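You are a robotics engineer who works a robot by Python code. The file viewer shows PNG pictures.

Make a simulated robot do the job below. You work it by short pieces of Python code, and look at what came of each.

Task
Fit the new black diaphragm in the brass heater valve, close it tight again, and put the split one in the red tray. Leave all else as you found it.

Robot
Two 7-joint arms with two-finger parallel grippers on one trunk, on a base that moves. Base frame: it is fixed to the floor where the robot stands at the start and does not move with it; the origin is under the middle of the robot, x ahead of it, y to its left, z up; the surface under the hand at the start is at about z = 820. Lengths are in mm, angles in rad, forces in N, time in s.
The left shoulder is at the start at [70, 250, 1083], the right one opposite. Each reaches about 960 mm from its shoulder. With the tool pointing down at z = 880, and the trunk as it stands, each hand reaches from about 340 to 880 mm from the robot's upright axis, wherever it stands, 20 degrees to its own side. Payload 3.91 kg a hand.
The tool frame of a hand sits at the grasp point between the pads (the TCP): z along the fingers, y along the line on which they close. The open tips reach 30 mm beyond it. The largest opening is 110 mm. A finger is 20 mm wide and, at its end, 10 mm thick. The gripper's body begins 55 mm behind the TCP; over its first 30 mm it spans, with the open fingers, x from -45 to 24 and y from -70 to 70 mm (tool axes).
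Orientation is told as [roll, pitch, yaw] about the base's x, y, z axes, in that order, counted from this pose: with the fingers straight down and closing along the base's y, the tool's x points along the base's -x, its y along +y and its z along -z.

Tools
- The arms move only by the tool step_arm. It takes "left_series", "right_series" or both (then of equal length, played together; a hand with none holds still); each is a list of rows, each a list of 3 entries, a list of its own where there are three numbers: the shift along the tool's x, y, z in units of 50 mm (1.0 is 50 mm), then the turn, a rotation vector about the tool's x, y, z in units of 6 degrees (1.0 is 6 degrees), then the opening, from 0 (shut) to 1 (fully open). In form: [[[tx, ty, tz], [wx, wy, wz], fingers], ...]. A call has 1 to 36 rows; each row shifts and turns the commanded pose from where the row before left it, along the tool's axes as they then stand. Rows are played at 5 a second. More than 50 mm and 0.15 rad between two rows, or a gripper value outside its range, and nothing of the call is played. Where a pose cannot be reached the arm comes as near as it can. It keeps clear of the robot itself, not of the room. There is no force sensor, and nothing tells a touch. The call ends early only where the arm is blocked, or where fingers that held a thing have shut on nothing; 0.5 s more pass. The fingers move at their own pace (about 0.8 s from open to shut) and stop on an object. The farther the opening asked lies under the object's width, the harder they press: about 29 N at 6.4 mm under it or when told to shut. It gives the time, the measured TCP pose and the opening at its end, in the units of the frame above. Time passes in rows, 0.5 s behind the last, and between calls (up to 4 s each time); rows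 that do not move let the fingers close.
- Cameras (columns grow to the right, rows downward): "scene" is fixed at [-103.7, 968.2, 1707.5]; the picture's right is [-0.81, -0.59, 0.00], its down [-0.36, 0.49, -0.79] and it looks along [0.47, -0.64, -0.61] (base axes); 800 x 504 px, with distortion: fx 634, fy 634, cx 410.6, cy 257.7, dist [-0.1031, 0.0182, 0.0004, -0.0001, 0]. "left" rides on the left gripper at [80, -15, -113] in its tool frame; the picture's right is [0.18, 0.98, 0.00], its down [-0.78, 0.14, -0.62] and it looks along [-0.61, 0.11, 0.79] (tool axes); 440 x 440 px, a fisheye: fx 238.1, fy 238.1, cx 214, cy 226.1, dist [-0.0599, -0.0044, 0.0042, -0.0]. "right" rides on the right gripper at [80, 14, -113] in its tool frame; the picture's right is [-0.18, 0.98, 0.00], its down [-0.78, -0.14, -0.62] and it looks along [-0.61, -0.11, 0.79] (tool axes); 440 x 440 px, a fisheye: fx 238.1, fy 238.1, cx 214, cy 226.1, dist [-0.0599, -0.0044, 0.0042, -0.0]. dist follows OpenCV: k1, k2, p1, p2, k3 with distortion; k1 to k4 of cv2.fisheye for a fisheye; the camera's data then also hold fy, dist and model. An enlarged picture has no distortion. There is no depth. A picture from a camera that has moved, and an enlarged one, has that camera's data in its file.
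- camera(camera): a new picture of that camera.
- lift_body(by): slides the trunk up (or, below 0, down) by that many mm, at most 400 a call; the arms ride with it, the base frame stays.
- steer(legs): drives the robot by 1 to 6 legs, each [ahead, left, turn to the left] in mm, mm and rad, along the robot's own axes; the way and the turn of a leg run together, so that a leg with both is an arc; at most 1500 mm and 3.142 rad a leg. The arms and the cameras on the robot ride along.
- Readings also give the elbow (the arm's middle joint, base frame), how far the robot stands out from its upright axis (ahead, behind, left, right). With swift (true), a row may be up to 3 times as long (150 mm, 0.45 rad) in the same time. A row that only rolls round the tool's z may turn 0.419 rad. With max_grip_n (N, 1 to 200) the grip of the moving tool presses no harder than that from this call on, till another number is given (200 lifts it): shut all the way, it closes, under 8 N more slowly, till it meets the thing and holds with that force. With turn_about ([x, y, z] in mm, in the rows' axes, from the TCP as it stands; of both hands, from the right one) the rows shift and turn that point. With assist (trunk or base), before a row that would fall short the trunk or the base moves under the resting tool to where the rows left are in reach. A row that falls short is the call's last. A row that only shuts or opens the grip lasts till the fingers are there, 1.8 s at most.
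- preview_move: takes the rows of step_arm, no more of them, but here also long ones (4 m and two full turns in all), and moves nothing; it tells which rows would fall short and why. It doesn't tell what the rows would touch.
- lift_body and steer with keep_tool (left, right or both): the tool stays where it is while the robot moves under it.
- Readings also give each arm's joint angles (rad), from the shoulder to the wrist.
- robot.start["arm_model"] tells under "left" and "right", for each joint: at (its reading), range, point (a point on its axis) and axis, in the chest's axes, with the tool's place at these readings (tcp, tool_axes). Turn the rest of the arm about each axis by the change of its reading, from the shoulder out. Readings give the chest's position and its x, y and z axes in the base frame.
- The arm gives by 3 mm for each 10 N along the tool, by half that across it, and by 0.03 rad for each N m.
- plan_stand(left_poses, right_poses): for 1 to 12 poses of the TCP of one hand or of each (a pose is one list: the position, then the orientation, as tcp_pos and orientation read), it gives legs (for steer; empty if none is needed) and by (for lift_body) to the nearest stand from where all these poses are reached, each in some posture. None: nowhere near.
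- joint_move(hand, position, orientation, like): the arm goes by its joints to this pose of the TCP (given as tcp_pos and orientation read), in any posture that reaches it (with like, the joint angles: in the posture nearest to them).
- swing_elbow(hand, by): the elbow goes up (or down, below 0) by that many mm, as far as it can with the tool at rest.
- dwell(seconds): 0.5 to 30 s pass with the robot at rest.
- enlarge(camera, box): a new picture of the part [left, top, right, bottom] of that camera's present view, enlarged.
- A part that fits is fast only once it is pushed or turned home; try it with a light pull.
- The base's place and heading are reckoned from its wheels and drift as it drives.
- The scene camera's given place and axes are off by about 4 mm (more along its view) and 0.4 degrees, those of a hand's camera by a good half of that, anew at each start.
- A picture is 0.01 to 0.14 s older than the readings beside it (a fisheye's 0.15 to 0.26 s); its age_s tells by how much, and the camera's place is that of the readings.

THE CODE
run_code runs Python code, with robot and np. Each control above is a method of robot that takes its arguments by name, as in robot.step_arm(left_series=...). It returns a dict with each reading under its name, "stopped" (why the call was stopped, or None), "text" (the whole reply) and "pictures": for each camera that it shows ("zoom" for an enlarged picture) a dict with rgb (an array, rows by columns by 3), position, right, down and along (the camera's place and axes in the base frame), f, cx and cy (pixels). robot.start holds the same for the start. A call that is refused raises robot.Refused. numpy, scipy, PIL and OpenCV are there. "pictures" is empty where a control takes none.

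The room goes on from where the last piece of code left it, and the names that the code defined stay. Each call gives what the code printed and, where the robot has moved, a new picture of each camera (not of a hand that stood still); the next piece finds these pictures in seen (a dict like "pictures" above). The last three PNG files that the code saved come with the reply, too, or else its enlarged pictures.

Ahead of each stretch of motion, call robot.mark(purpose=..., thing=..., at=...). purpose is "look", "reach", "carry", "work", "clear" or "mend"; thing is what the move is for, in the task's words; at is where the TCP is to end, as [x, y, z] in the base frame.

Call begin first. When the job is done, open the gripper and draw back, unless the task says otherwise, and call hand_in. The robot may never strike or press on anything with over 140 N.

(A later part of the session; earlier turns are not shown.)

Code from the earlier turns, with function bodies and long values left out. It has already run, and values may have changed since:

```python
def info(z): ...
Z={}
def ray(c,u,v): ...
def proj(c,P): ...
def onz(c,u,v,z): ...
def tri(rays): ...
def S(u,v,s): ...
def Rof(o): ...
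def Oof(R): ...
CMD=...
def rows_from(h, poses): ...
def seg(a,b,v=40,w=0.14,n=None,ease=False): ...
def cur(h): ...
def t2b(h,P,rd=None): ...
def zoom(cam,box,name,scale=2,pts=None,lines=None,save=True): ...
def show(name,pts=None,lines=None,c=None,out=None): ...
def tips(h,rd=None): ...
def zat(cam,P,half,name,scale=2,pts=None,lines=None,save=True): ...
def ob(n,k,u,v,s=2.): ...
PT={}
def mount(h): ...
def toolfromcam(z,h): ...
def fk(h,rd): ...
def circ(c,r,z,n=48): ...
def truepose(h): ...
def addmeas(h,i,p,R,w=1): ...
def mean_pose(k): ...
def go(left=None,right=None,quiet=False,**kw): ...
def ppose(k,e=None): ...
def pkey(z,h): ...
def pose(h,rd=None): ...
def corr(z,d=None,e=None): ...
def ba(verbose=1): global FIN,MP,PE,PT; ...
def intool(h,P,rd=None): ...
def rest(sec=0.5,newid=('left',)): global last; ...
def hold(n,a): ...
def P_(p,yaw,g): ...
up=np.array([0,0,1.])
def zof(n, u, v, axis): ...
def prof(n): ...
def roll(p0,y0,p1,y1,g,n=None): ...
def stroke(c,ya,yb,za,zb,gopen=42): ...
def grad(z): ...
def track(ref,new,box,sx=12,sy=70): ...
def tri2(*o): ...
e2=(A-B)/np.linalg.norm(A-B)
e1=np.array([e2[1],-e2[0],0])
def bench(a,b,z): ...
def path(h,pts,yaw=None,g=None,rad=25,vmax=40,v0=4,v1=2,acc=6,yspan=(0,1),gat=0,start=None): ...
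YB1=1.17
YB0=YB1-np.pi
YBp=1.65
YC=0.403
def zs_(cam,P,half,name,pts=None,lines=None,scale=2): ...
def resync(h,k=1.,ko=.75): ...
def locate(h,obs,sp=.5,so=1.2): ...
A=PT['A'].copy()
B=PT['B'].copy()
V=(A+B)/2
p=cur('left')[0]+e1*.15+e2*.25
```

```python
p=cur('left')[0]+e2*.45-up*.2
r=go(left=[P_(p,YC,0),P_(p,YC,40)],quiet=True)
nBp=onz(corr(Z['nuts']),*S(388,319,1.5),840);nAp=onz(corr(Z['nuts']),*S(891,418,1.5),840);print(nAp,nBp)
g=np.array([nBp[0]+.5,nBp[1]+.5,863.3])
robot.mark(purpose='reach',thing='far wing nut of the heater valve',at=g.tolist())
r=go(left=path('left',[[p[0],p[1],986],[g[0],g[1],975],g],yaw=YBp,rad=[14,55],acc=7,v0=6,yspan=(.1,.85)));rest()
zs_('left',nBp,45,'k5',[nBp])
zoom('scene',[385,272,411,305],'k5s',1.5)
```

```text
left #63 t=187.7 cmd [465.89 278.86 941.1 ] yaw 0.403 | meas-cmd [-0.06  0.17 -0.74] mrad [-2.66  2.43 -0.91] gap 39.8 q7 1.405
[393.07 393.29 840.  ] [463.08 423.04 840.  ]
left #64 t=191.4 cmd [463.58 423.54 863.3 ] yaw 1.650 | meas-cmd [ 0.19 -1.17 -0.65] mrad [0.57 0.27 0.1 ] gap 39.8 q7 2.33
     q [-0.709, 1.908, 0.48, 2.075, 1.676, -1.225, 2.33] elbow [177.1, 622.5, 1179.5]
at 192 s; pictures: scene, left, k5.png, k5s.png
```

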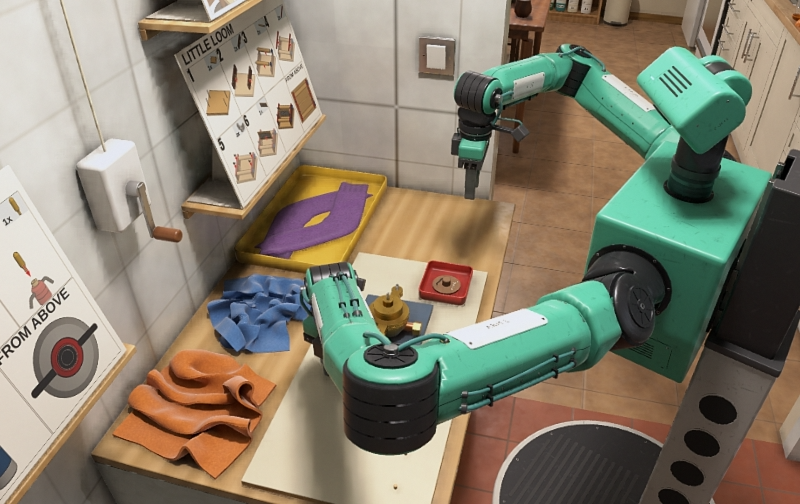

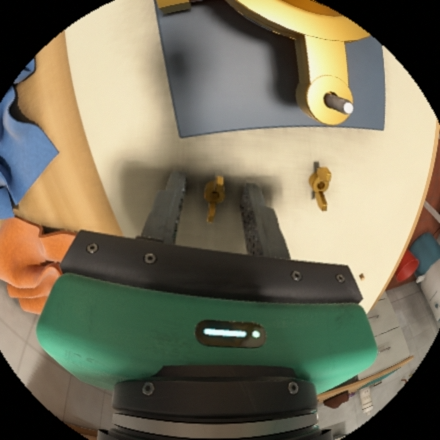

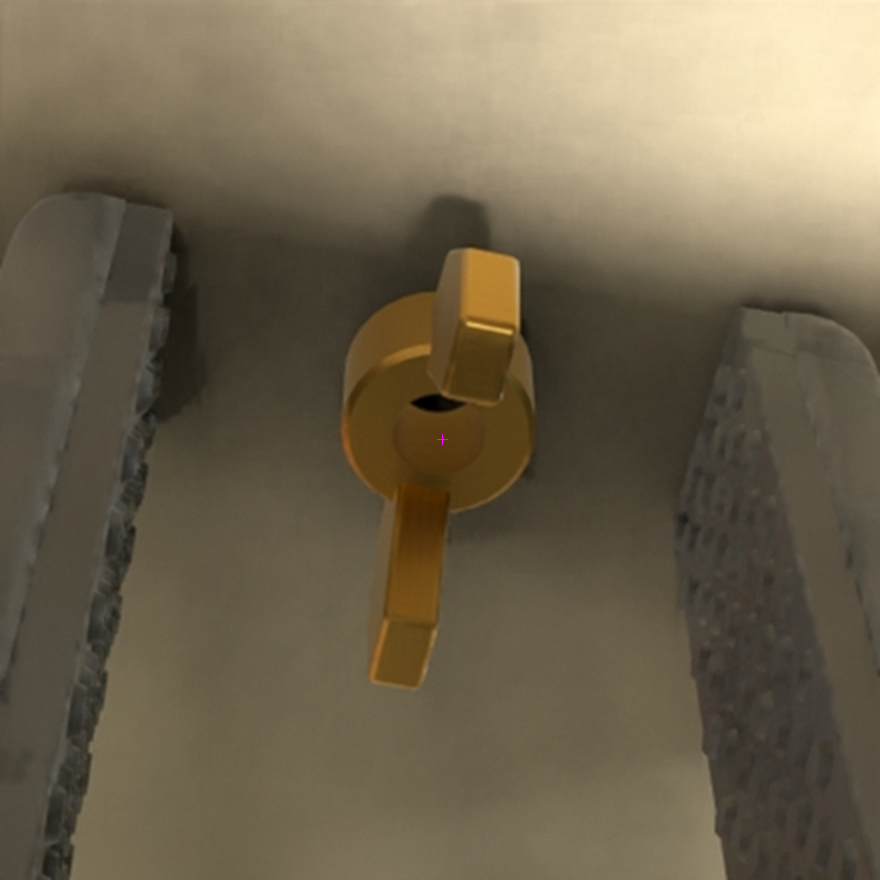

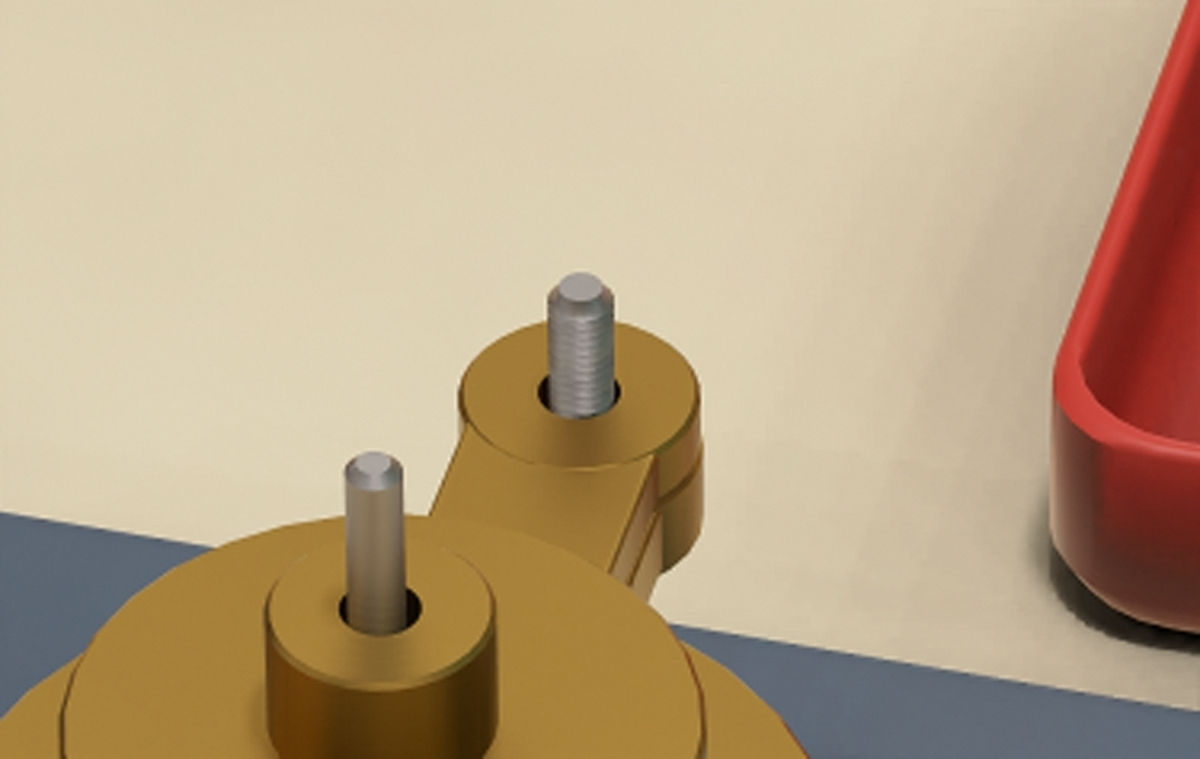

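```python
zs_('right',V+up*5,28,'k5r',[A,B,PT['pin']],[circ(A,11,891.55),circ(V,10,921.6)])
hub=onz(corr(Z['k5']),*S(439,434,2),840);print(intool('left',hub))
d=hub-pose('left')[0];d[2]=0
p=cur('left')[0]+d
r=go(left=[P_(p,YBp,40),P_(p,YBp,0)],quiet=True)
robot.mark(purpose='carry',thing='far wing nut of the heater valve',at=[B[0],B[1],927])
hB=np.array([B[0]+.3,B[1]+.8,941.5])
if 11<r['left_finger_gap']<15:
    r=go(left=path('left',[[p[0],p[1],990],[hB[0],hB[1],990],hB],rad=[55,28],acc=6,v0=4,v1=2));rest()
zs_('left',B,42,'b5',[B],[circ(B,11,891.55),circ(B,11,878.2),circ(B,7,918)])
zs_('right',B,15,'b5r',[B],[circ(B,7,918),circ(B,7,909)])
```

```text
[-0.2   0.35 22.44]
left #66 t=192.5 cmd [463.22 423.71 863.3 ] yaw 1.650 | meas-cmd [-0.5   0.04  0.23] mrad [-2.32  2.09  0.78] gap 12.9 q7 2.325
left #67 t=196.5 cmd [491.17 218.07 941.5 ] yaw 1.650 | meas-cmd [ 0.1  -0.64 -1.16] mrad [-1.1   1.9   1.36] gap 12.9 q7 2.707
     q [-0.808, 2.433, 0.766, 2.091, 1.972, -1.11, 2.707] elbow [306.2, 498.8, 1290.2]
at 197 s; pictures: scene, left, k5r.png, b5.png, b5r.png
```

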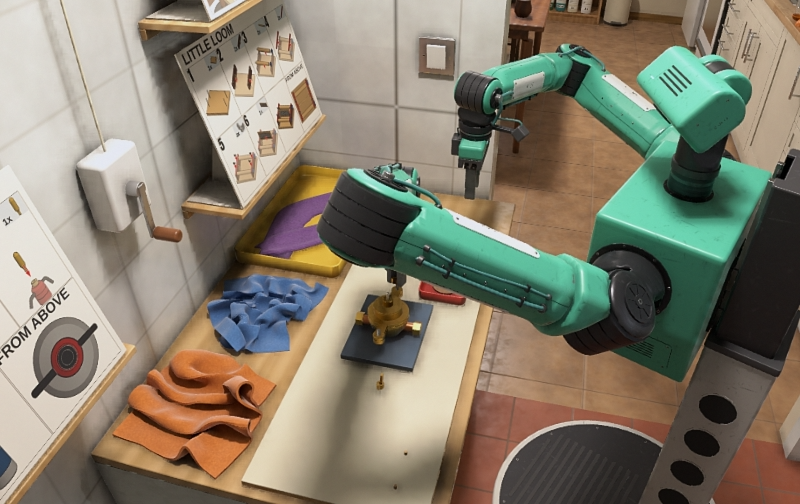

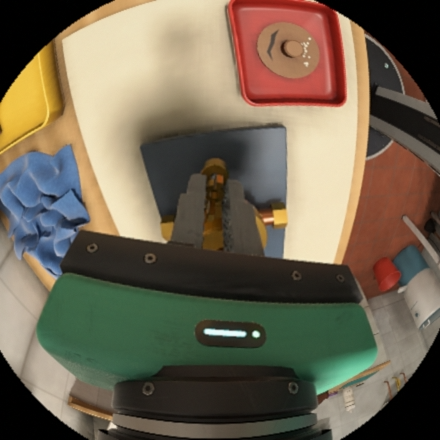

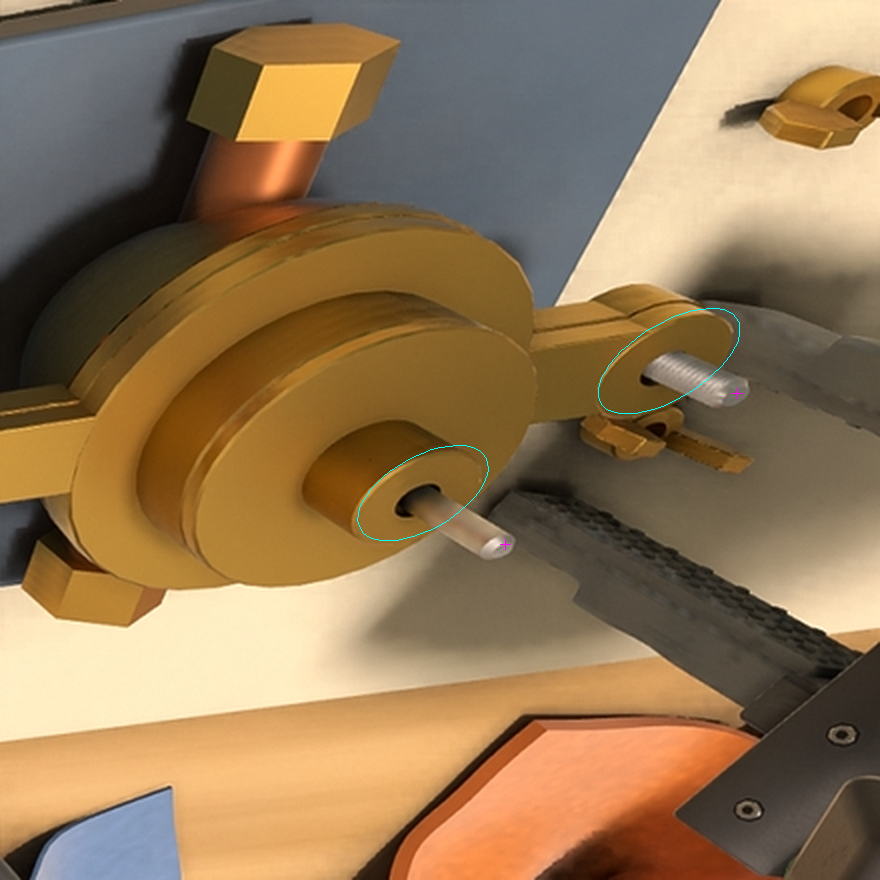

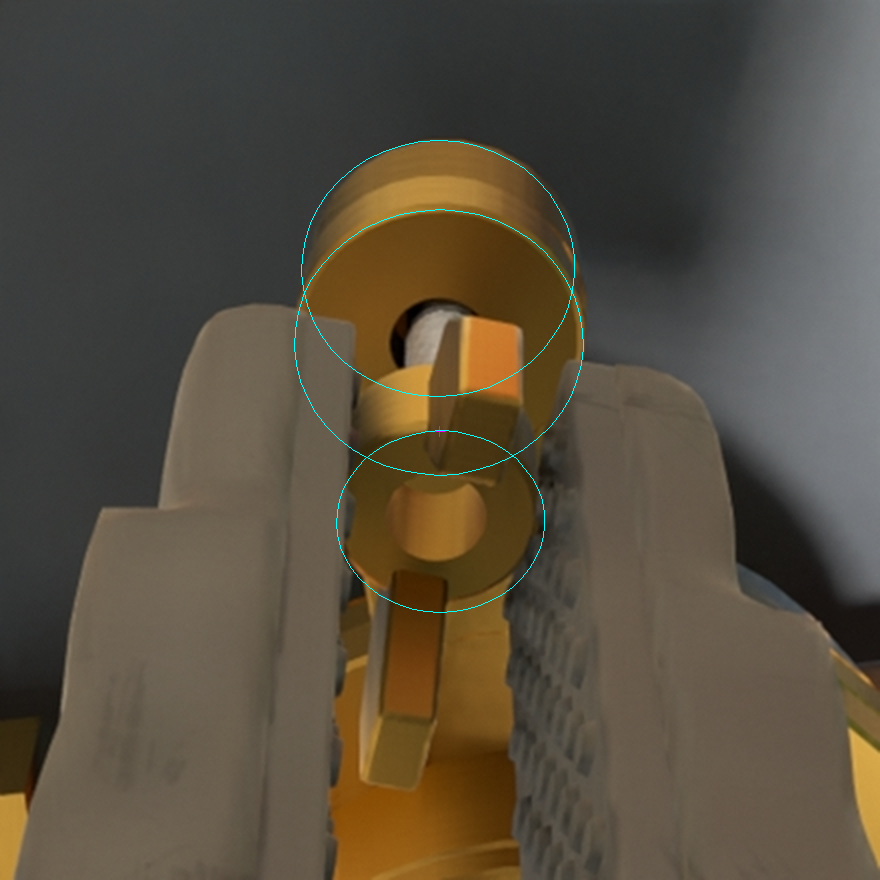

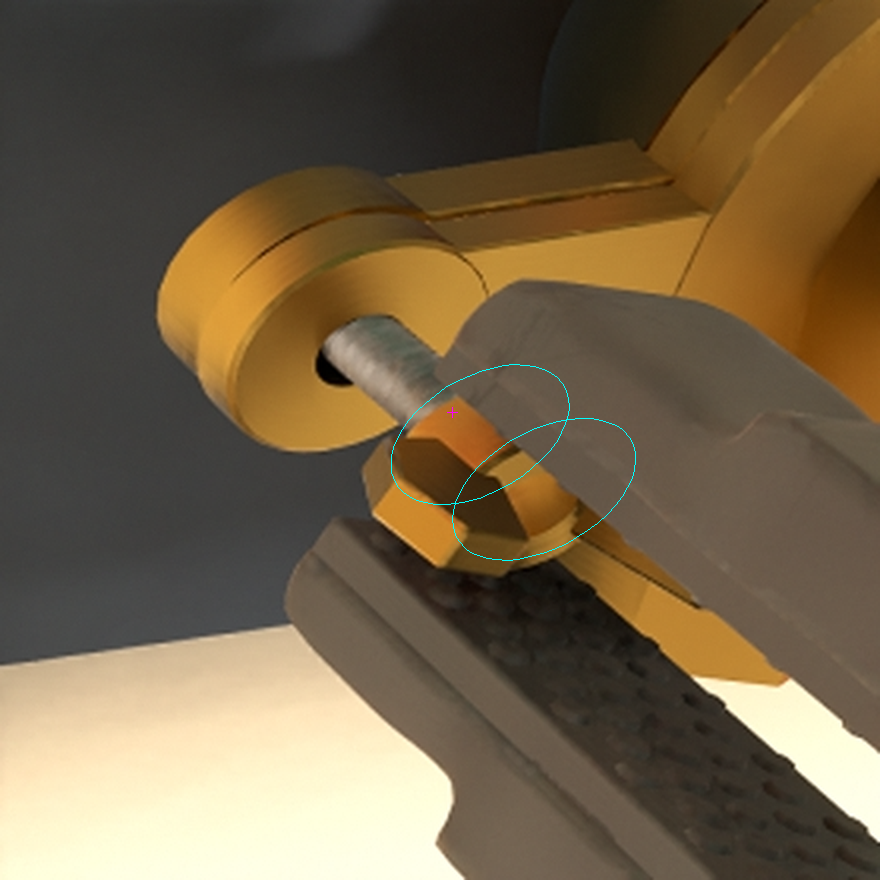

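```python
zoom('scene',[385,268,411,301],'b5s',1.5,save=False);show('b5s',[B],[circ(B,7,918),circ(B,7,909)],c=corr(Z['b5s']))
zoom('left',[130,90,300,200],'b5w',2,save=False);show('b5w',[PT['c2'],PT['c3']],c=corr(Z['b5w']));print((proj(corr(Z['b5w']),[PT['c2'],PT['c3']])+.5)*2-.5)
show('b5',None,[circ(B,3,891.55),circ(B,11,878.2)],c=corr(Z['b5']),out='b5b')
print((proj(corr(Z['b5']),[[B[0],B[1],891.55],[B[0],B[1],878.2]])+.5)*2-.5)
```

```text
[[770.28 384.07]
 [ 92.17 482.94]]
[[438.89 347.44]
 [438.15 273.08]]
at 197 s; pictures: b5s.png, b5w.png, b5b.png
```

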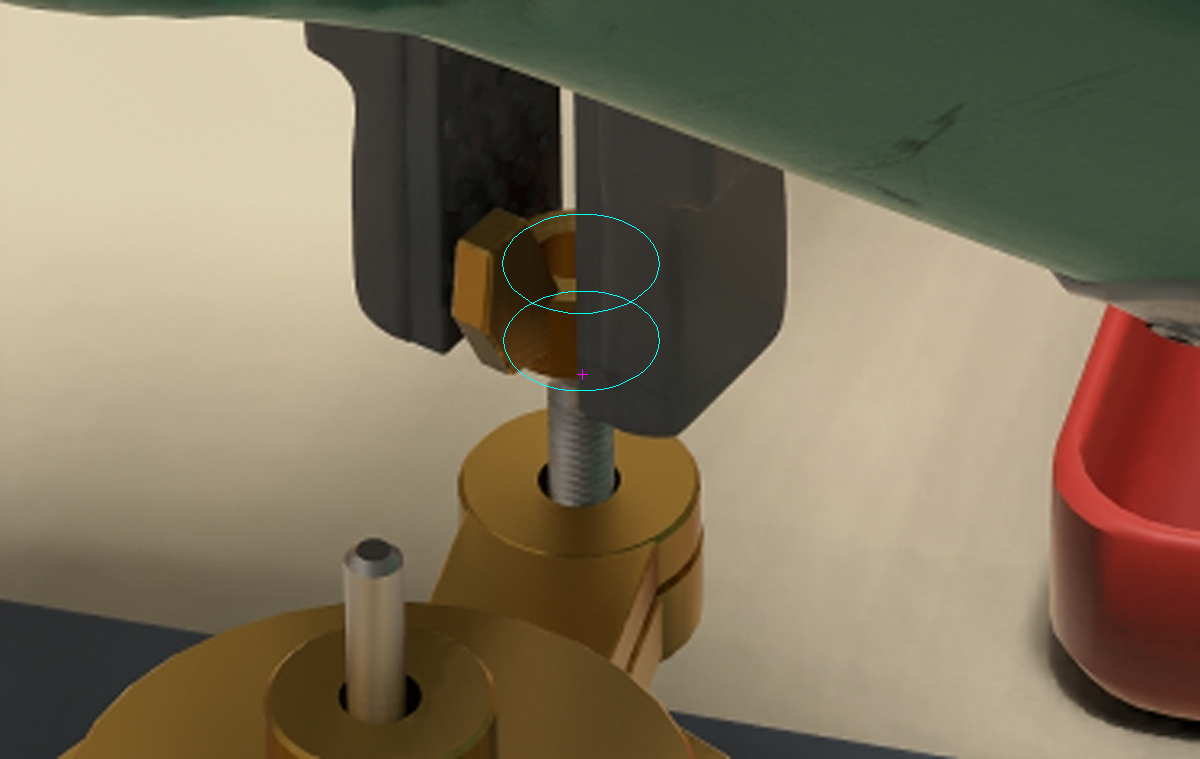

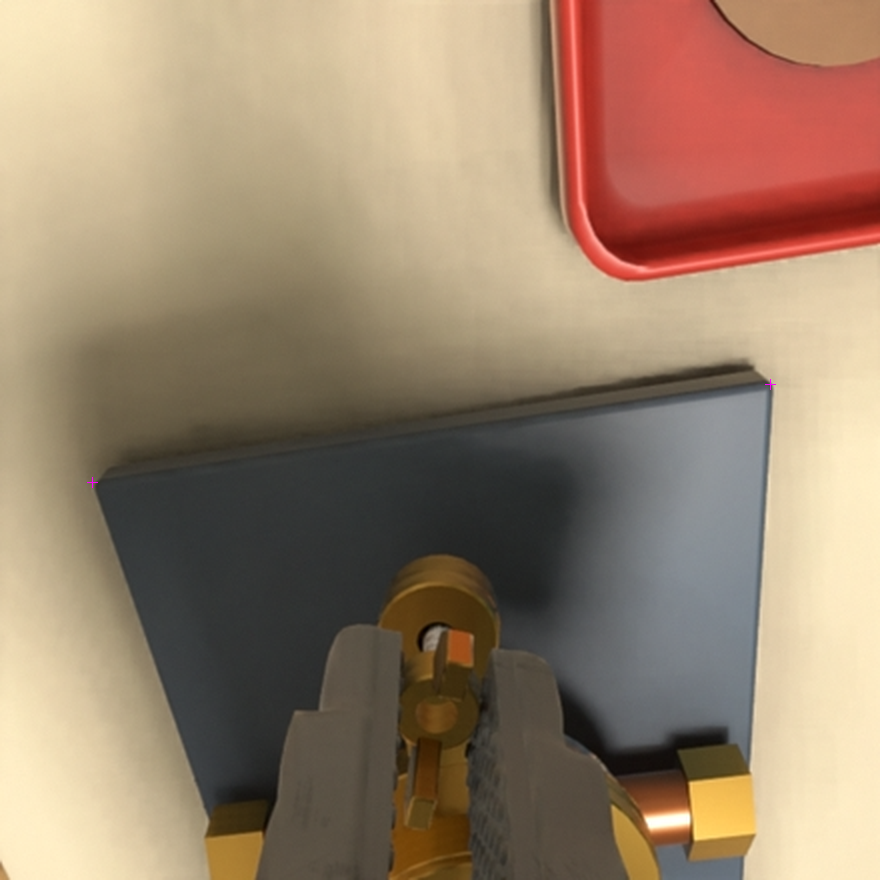

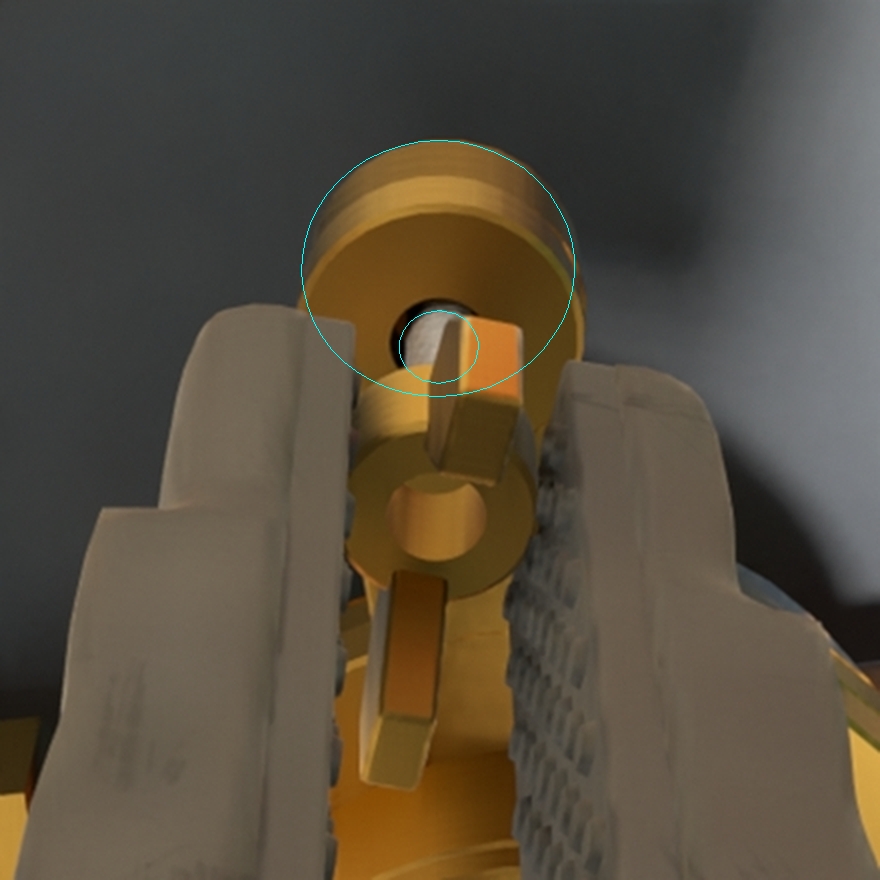

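```python
locate('left',[('b5',np.array([B[0],B[1],891.55]),444,344,2),('b5w','c2',772,384,2),('b5w','c3',94,483,2)])
hub,e=tri2(('b5',437,518),('b5s',571,255));print(hub-B,e,intool('left',hub))
d=B-hub;d[2]=0
p=cur('left')[0]+d
r=go(left=[P_(p-up*z,YBp,0) for z in (.8,1.6,2.5)],quiet=True);rest()
zh=hub[2]-2.5
zs_('left',B,42,'b6',None,[circ(B,3,891.55),circ(B,11,878.2),circ(B,3.3,zh)])
zoom('scene',[385,268,411,301],'b6s',1.5,save=False);show('b6s',None,[circ(B,3.3,zh)],c=corr(Z['b6s']))
print(track('b5s','b6s',(445,205,600,380)))
```

```text
located [491.59 217.6  940.59] ori mrad [   2.09    1.02 1651.47] corr [ 0.31  0.22  0.18 -0.07 -0.1  -0.01] res [-0.22  0.45 -0.   -0.4   0.01 -0.46]
[ 0.91 -0.12 13.37] [0.26, 0.26] [ 0.45 -0.21 22.23]
left #69 t=197.9 cmd [490.26 218.19 939.  ] yaw 1.650 | meas-cmd [ 0.81 -0.63 -0.33] mrad [-0.84  2.71  2.05] gap 12.9 q7 2.71
(12.0, np.float32(17.161697), 0.9810569286346436)
at 198 s; pictures: scene, b6.png, b6s.png
```

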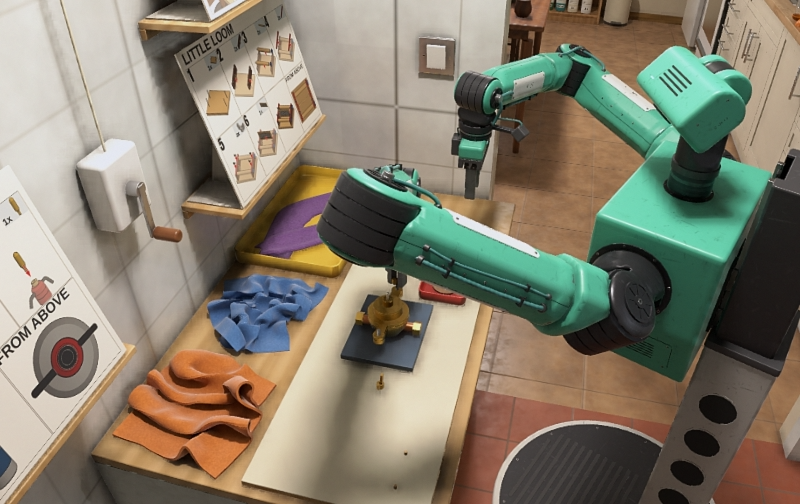

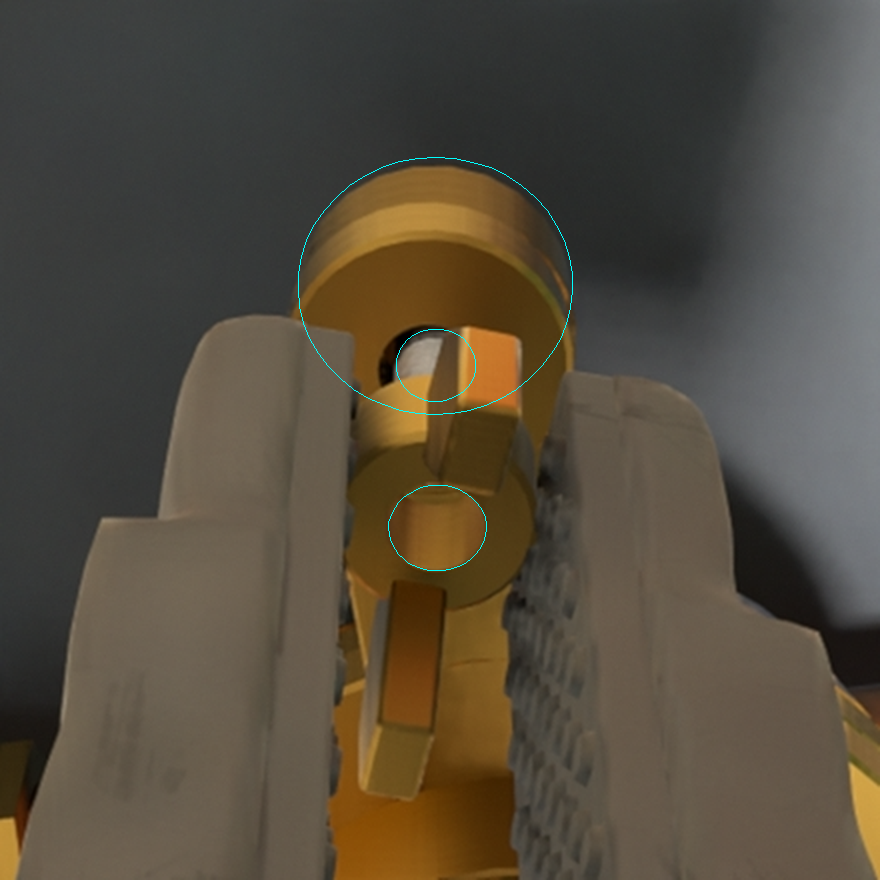

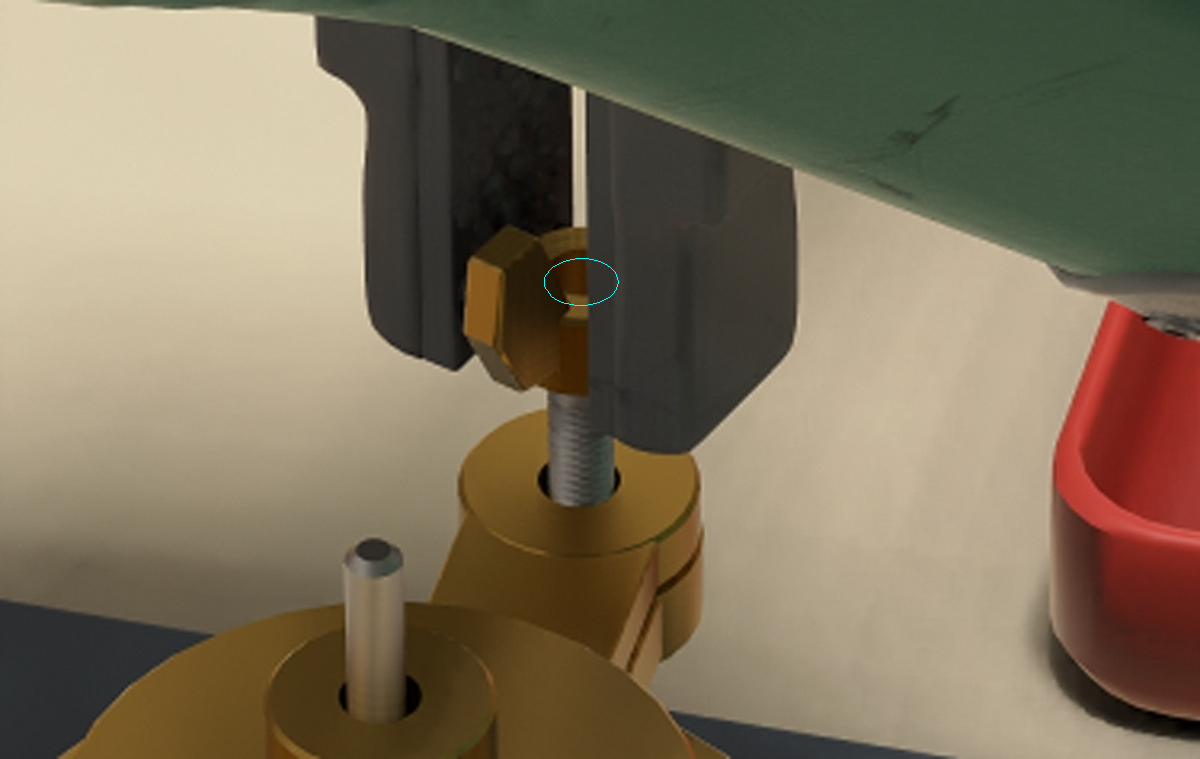

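```python
p=cur('left')[0]+[0,.55,0]
r=go(left=[P_(p-up*z,YBp,0) for z in (1,2.5,4.5,7,9.5,11.3,12.6)],quiet=True);rest()
zs_('left',B,40,'b7',[B])
zoom('scene',[385,268,411,301],'b7s',1.5)
t=track('b6s','b7s',(455,222,590,392),sy=110);print(t,t[1]/8.55)
```

```text
left #71 t=200.0 cmd [490.26 218.74 926.4 ] yaw 1.650 | meas-cmd [-0.23 -0.94  1.27] mrad [-0.1  -0.21  1.61] gap 12.8 q7 2.723
(-4.5, np.float32(102.21556), 0.6616874933242798) 11.955036
at 201 s; pictures: scene, left, b7.png, b7s.png
```

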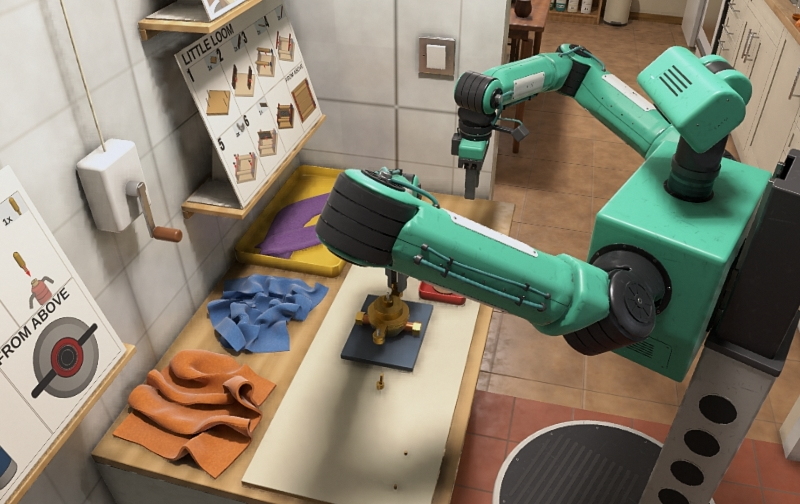

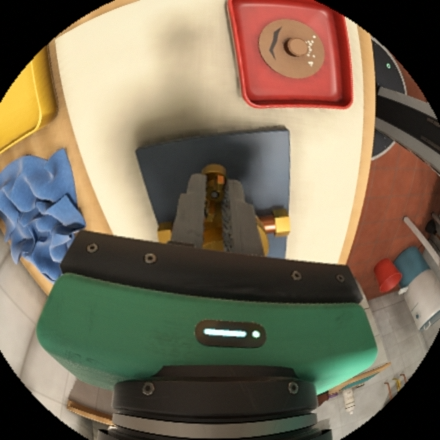

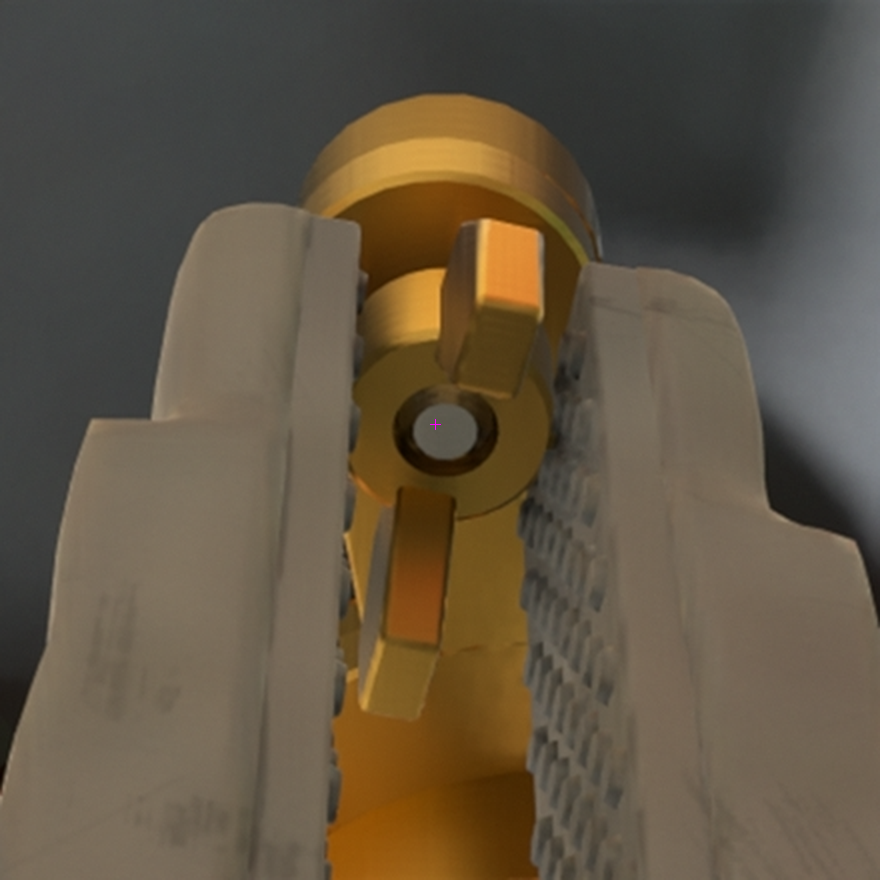

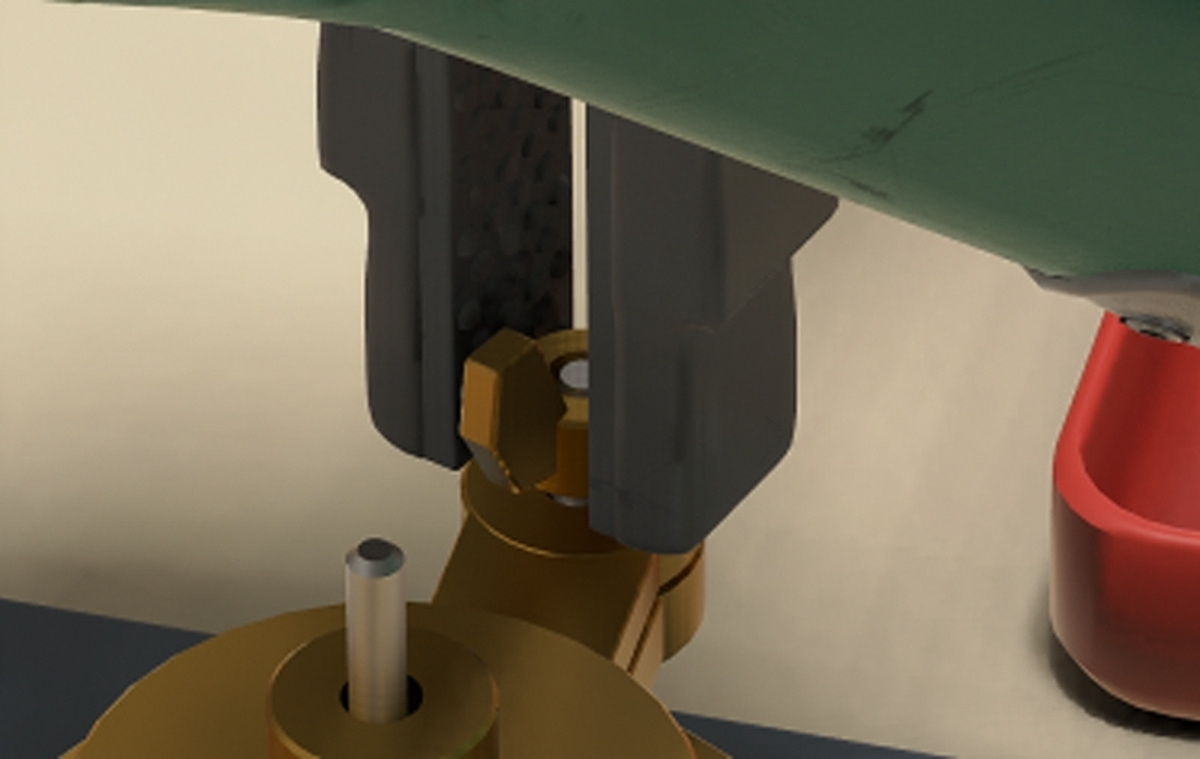

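```python
robot.mark(purpose='work',thing='far wing nut of the heater valve',at=[B[0],B[1],923])
cB=cur('left')[0]+[.35,-.15,0]
r=go(left=roll(cur('left')[0],YBp,cB-up*.7,YB0,0,n=12),quiet=True)
zs_('left',B,40,'b8',[B])
cB[2]+=0.6   # no preload from here on
r=go(left=stroke(cB,YB1,YB0,-0.58,-1.2),quiet=True);rest()
zs_('left',B,40,'b9',[B])
zoom('scene',[385,268,411,301],'b9s',1.5)
zs_('right',B,15,'b9r',[B])
```

```text
left #73 t=203.3 cmd [490.61 218.59 925.7 ] yaw -1.972 | meas-cmd [-0.81 -1.57  1.18] mrad [-4.93  0.19  6.48] gap 12.8 q7 -0.841
left #74 t=208.6 cmd [490.61 218.59 925.8 ] yaw -1.972 | meas-cmd [ 0.02 -0.93 -2.28] mrad [-7.55 -0.72 -1.47] gap 12.9 q7 -0.85
at 209 s; pictures: scene, left, b9.png, b9s.png, b9r.png
```

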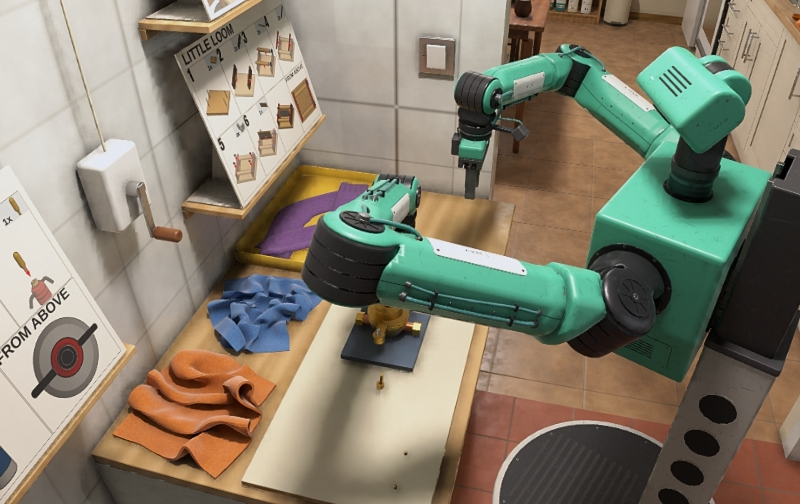

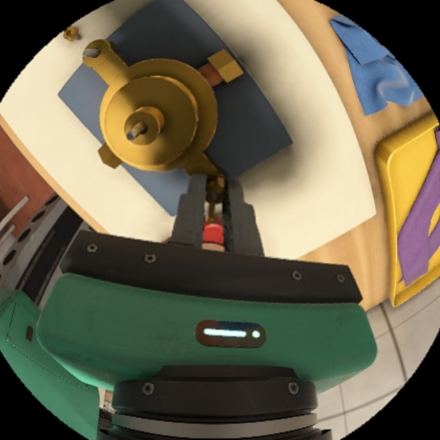

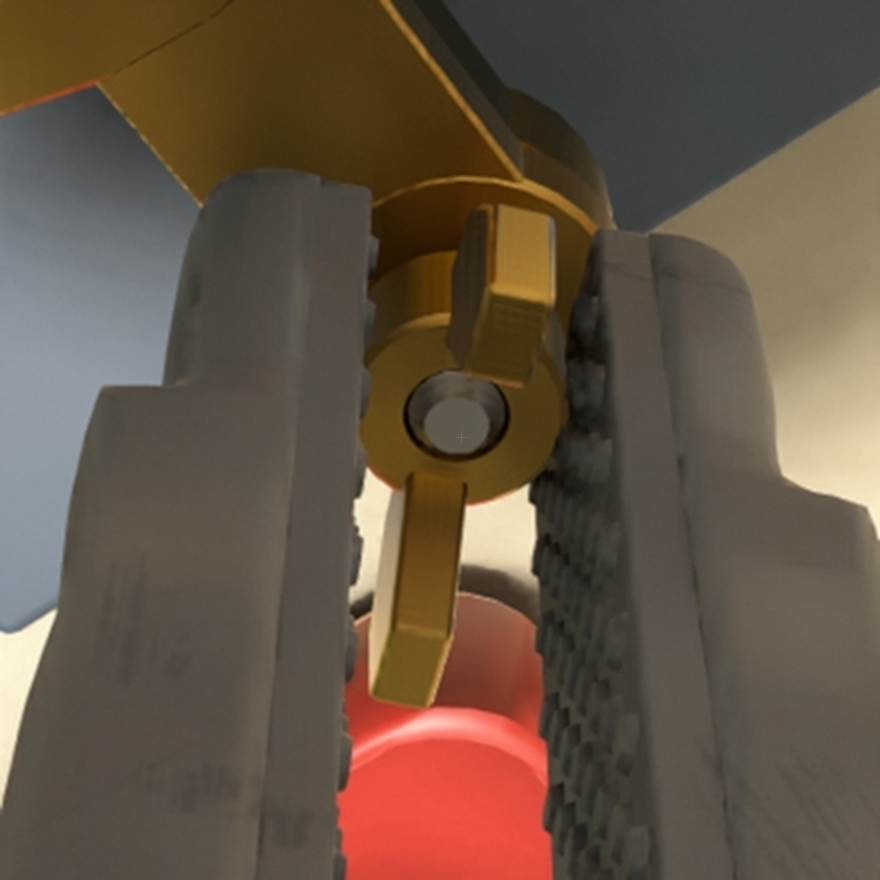

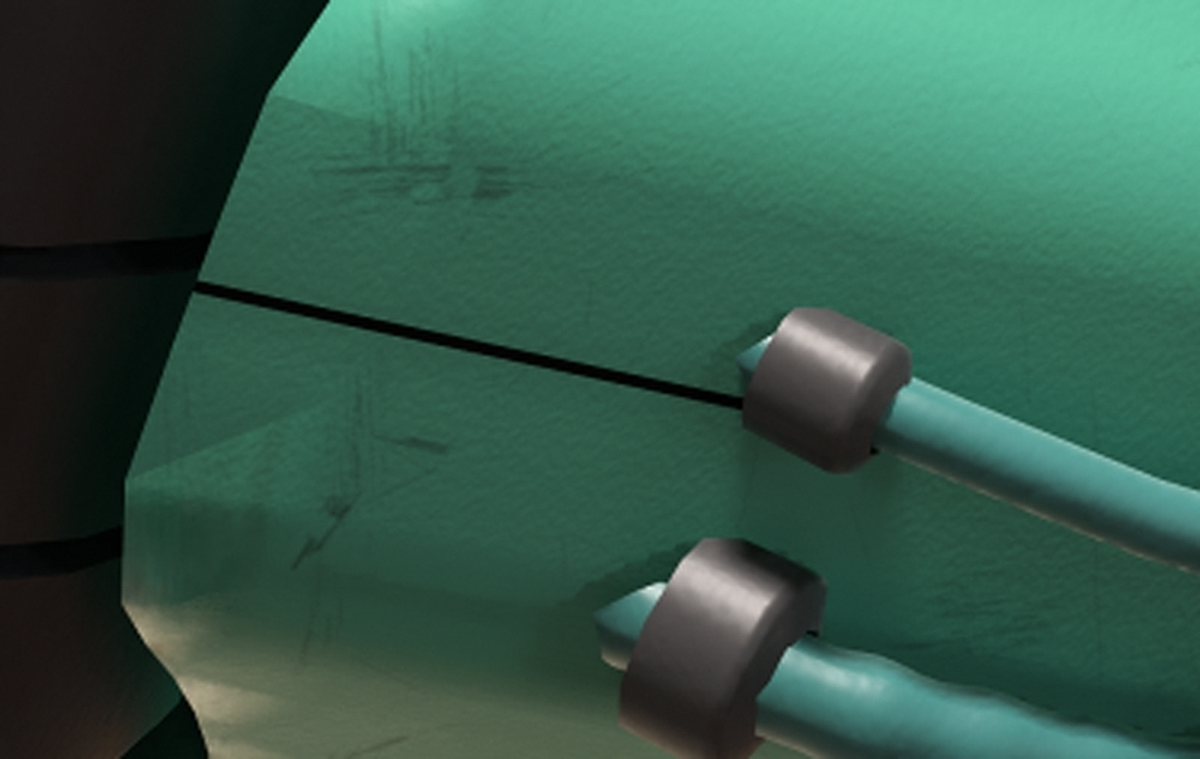

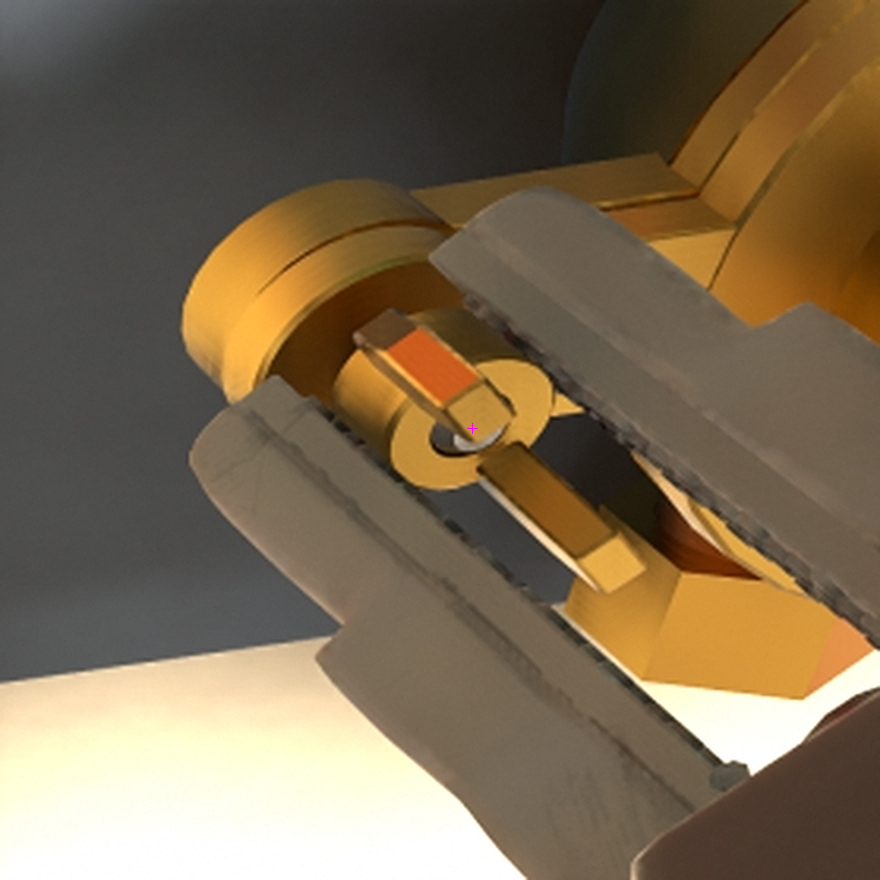

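```python
ZL=B[2]-13.45
def syncz(k=.7,kxy=.35):
    p=pose('left')[0];CMD['left']['p']=CMD['left']['p']+(p-CMD['left']['p'])*[kxy,kxy,k]
hBn=3.35
for i in range(5):
    syncz(kxy=0)
    c=np.array([cB[0],cB[1],ZL+31.8+hBn])
    r=go(left=stroke(c,YB1,YB0,0,-.5),quiet=True);hBn-=.5
    if r['stopped'] or not 12.3<r['left_finger_gap']<14: break
rest();print(hBn)
zs_('left',B,40,'b10',[B])
zs_('right',B,15,'b10r',[B])
```

```text
left #76 t=214.3 cmd [490.61 218.59 926.2 ] yaw -1.972 | meas-cmd [-0.72 -0.78  1.34] mrad [-4.08  3.3   8.35] gap 12.8 q7 -0.843
left #77 t=219.6 cmd [490.61 218.59 925.7 ] yaw -1.972 | meas-cmd [ 0.69 -0.94 -0.03] mrad [-7.25  0.24  1.16] gap 12.9 q7 -0.85
left #78 t=224.8 cmd [490.61 218.59 925.2 ] yaw -1.972 | meas-cmd [ 0.38 -1.53 -0.4 ] mrad [-3.36 -1.15 -2.01] gap 12.8 q7 -0.846
left #79 t=230.3 cmd [490.61 218.59 924.7 ] yaw -1.972 | meas-cmd [-0.24 -2.03 -0.95] mrad [-3.24 -2.54 -0.38] gap 12.8 q7 -0.841
left #80 t=235.6 cmd [490.61 218.59 924.2 ] yaw -1.972 | meas-cmd [-0.14 -1.26  0.21] mrad [-1.28 -0.44  1.82] gap 12.8 q7 -0.843
0.8500000000000001
at 236 s; pictures: scene, b10.png, b10r.png
```

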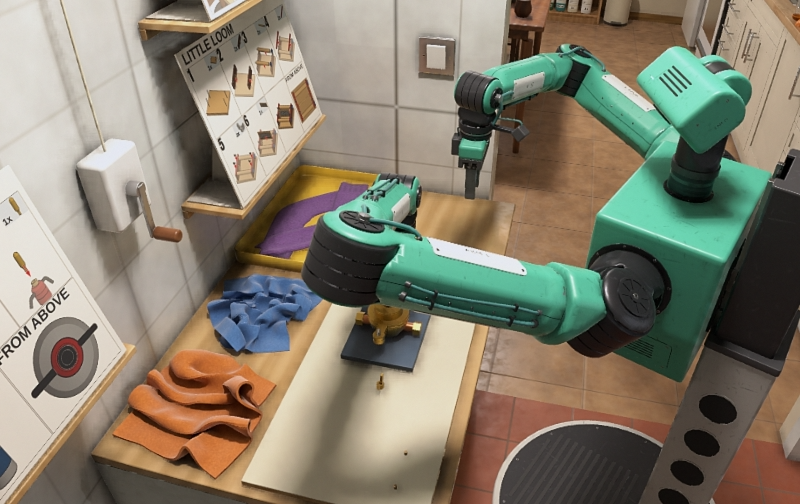

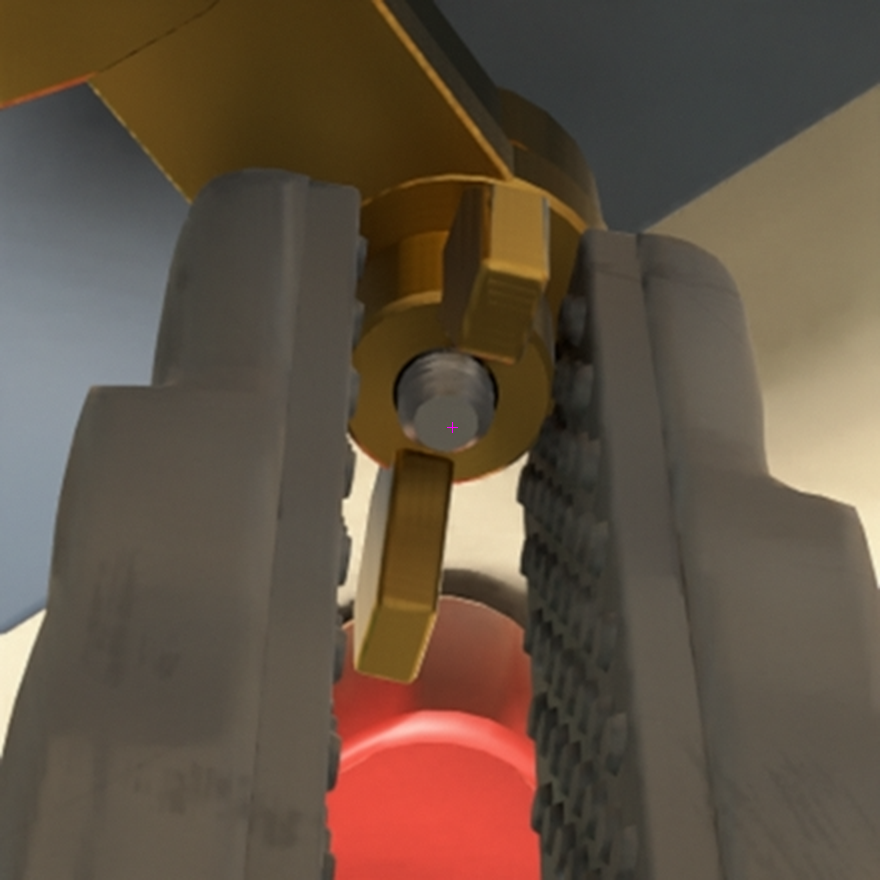

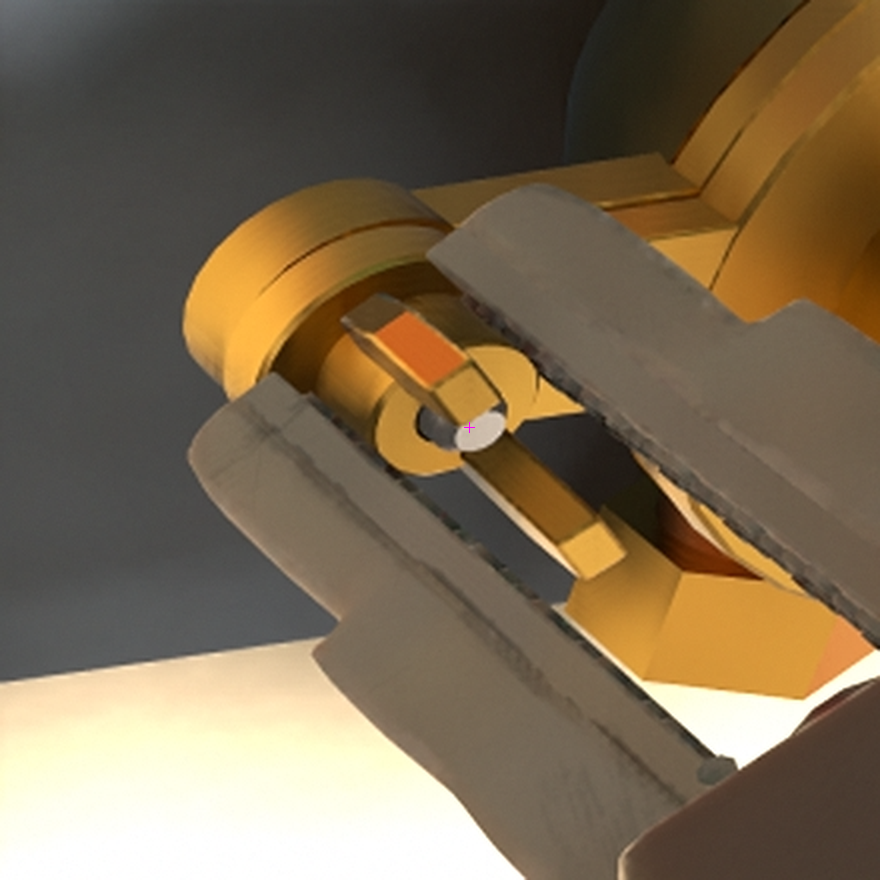

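```python
syncz(kxy=0)
cB[1]+=.2
c=np.array([cB[0],cB[1],ZL+31.7+hBn])
r=go(left=stroke(c,YB1,YB0,0,-.5),quiet=True);hBn-=.5
zs_('left',B,40,'b11',[B])
t=track('b10','b11',(350,440,470,690),sx=30,sy=30);print(t)
if not r['stopped'] and t[2]>.85 and 12.3<r['left_finger_gap']<13.4:
    syncz(kxy=0)
    c=np.array([cB[0],cB[1],ZL+31.7+hBn])
    r=go(left=stroke(c,YB1,-1.16,0,-.35),quiet=True);rest()
    zs_('left',B,40,'b12',[B])
    zs_('right',B,15,'b12r',[B])
```

```text
left #82 t=241.6 cmd [490.61 218.79 923.6 ] yaw -1.972 | meas-cmd [-0.28 -1.85 -0.08] mrad [-2.57 -1.15 -4.33] gap 12.6 q7 -0.85
(44, np.float32(22.638885), 0.6777613759040833)
at 242 s; pictures: scene, b11.png
```

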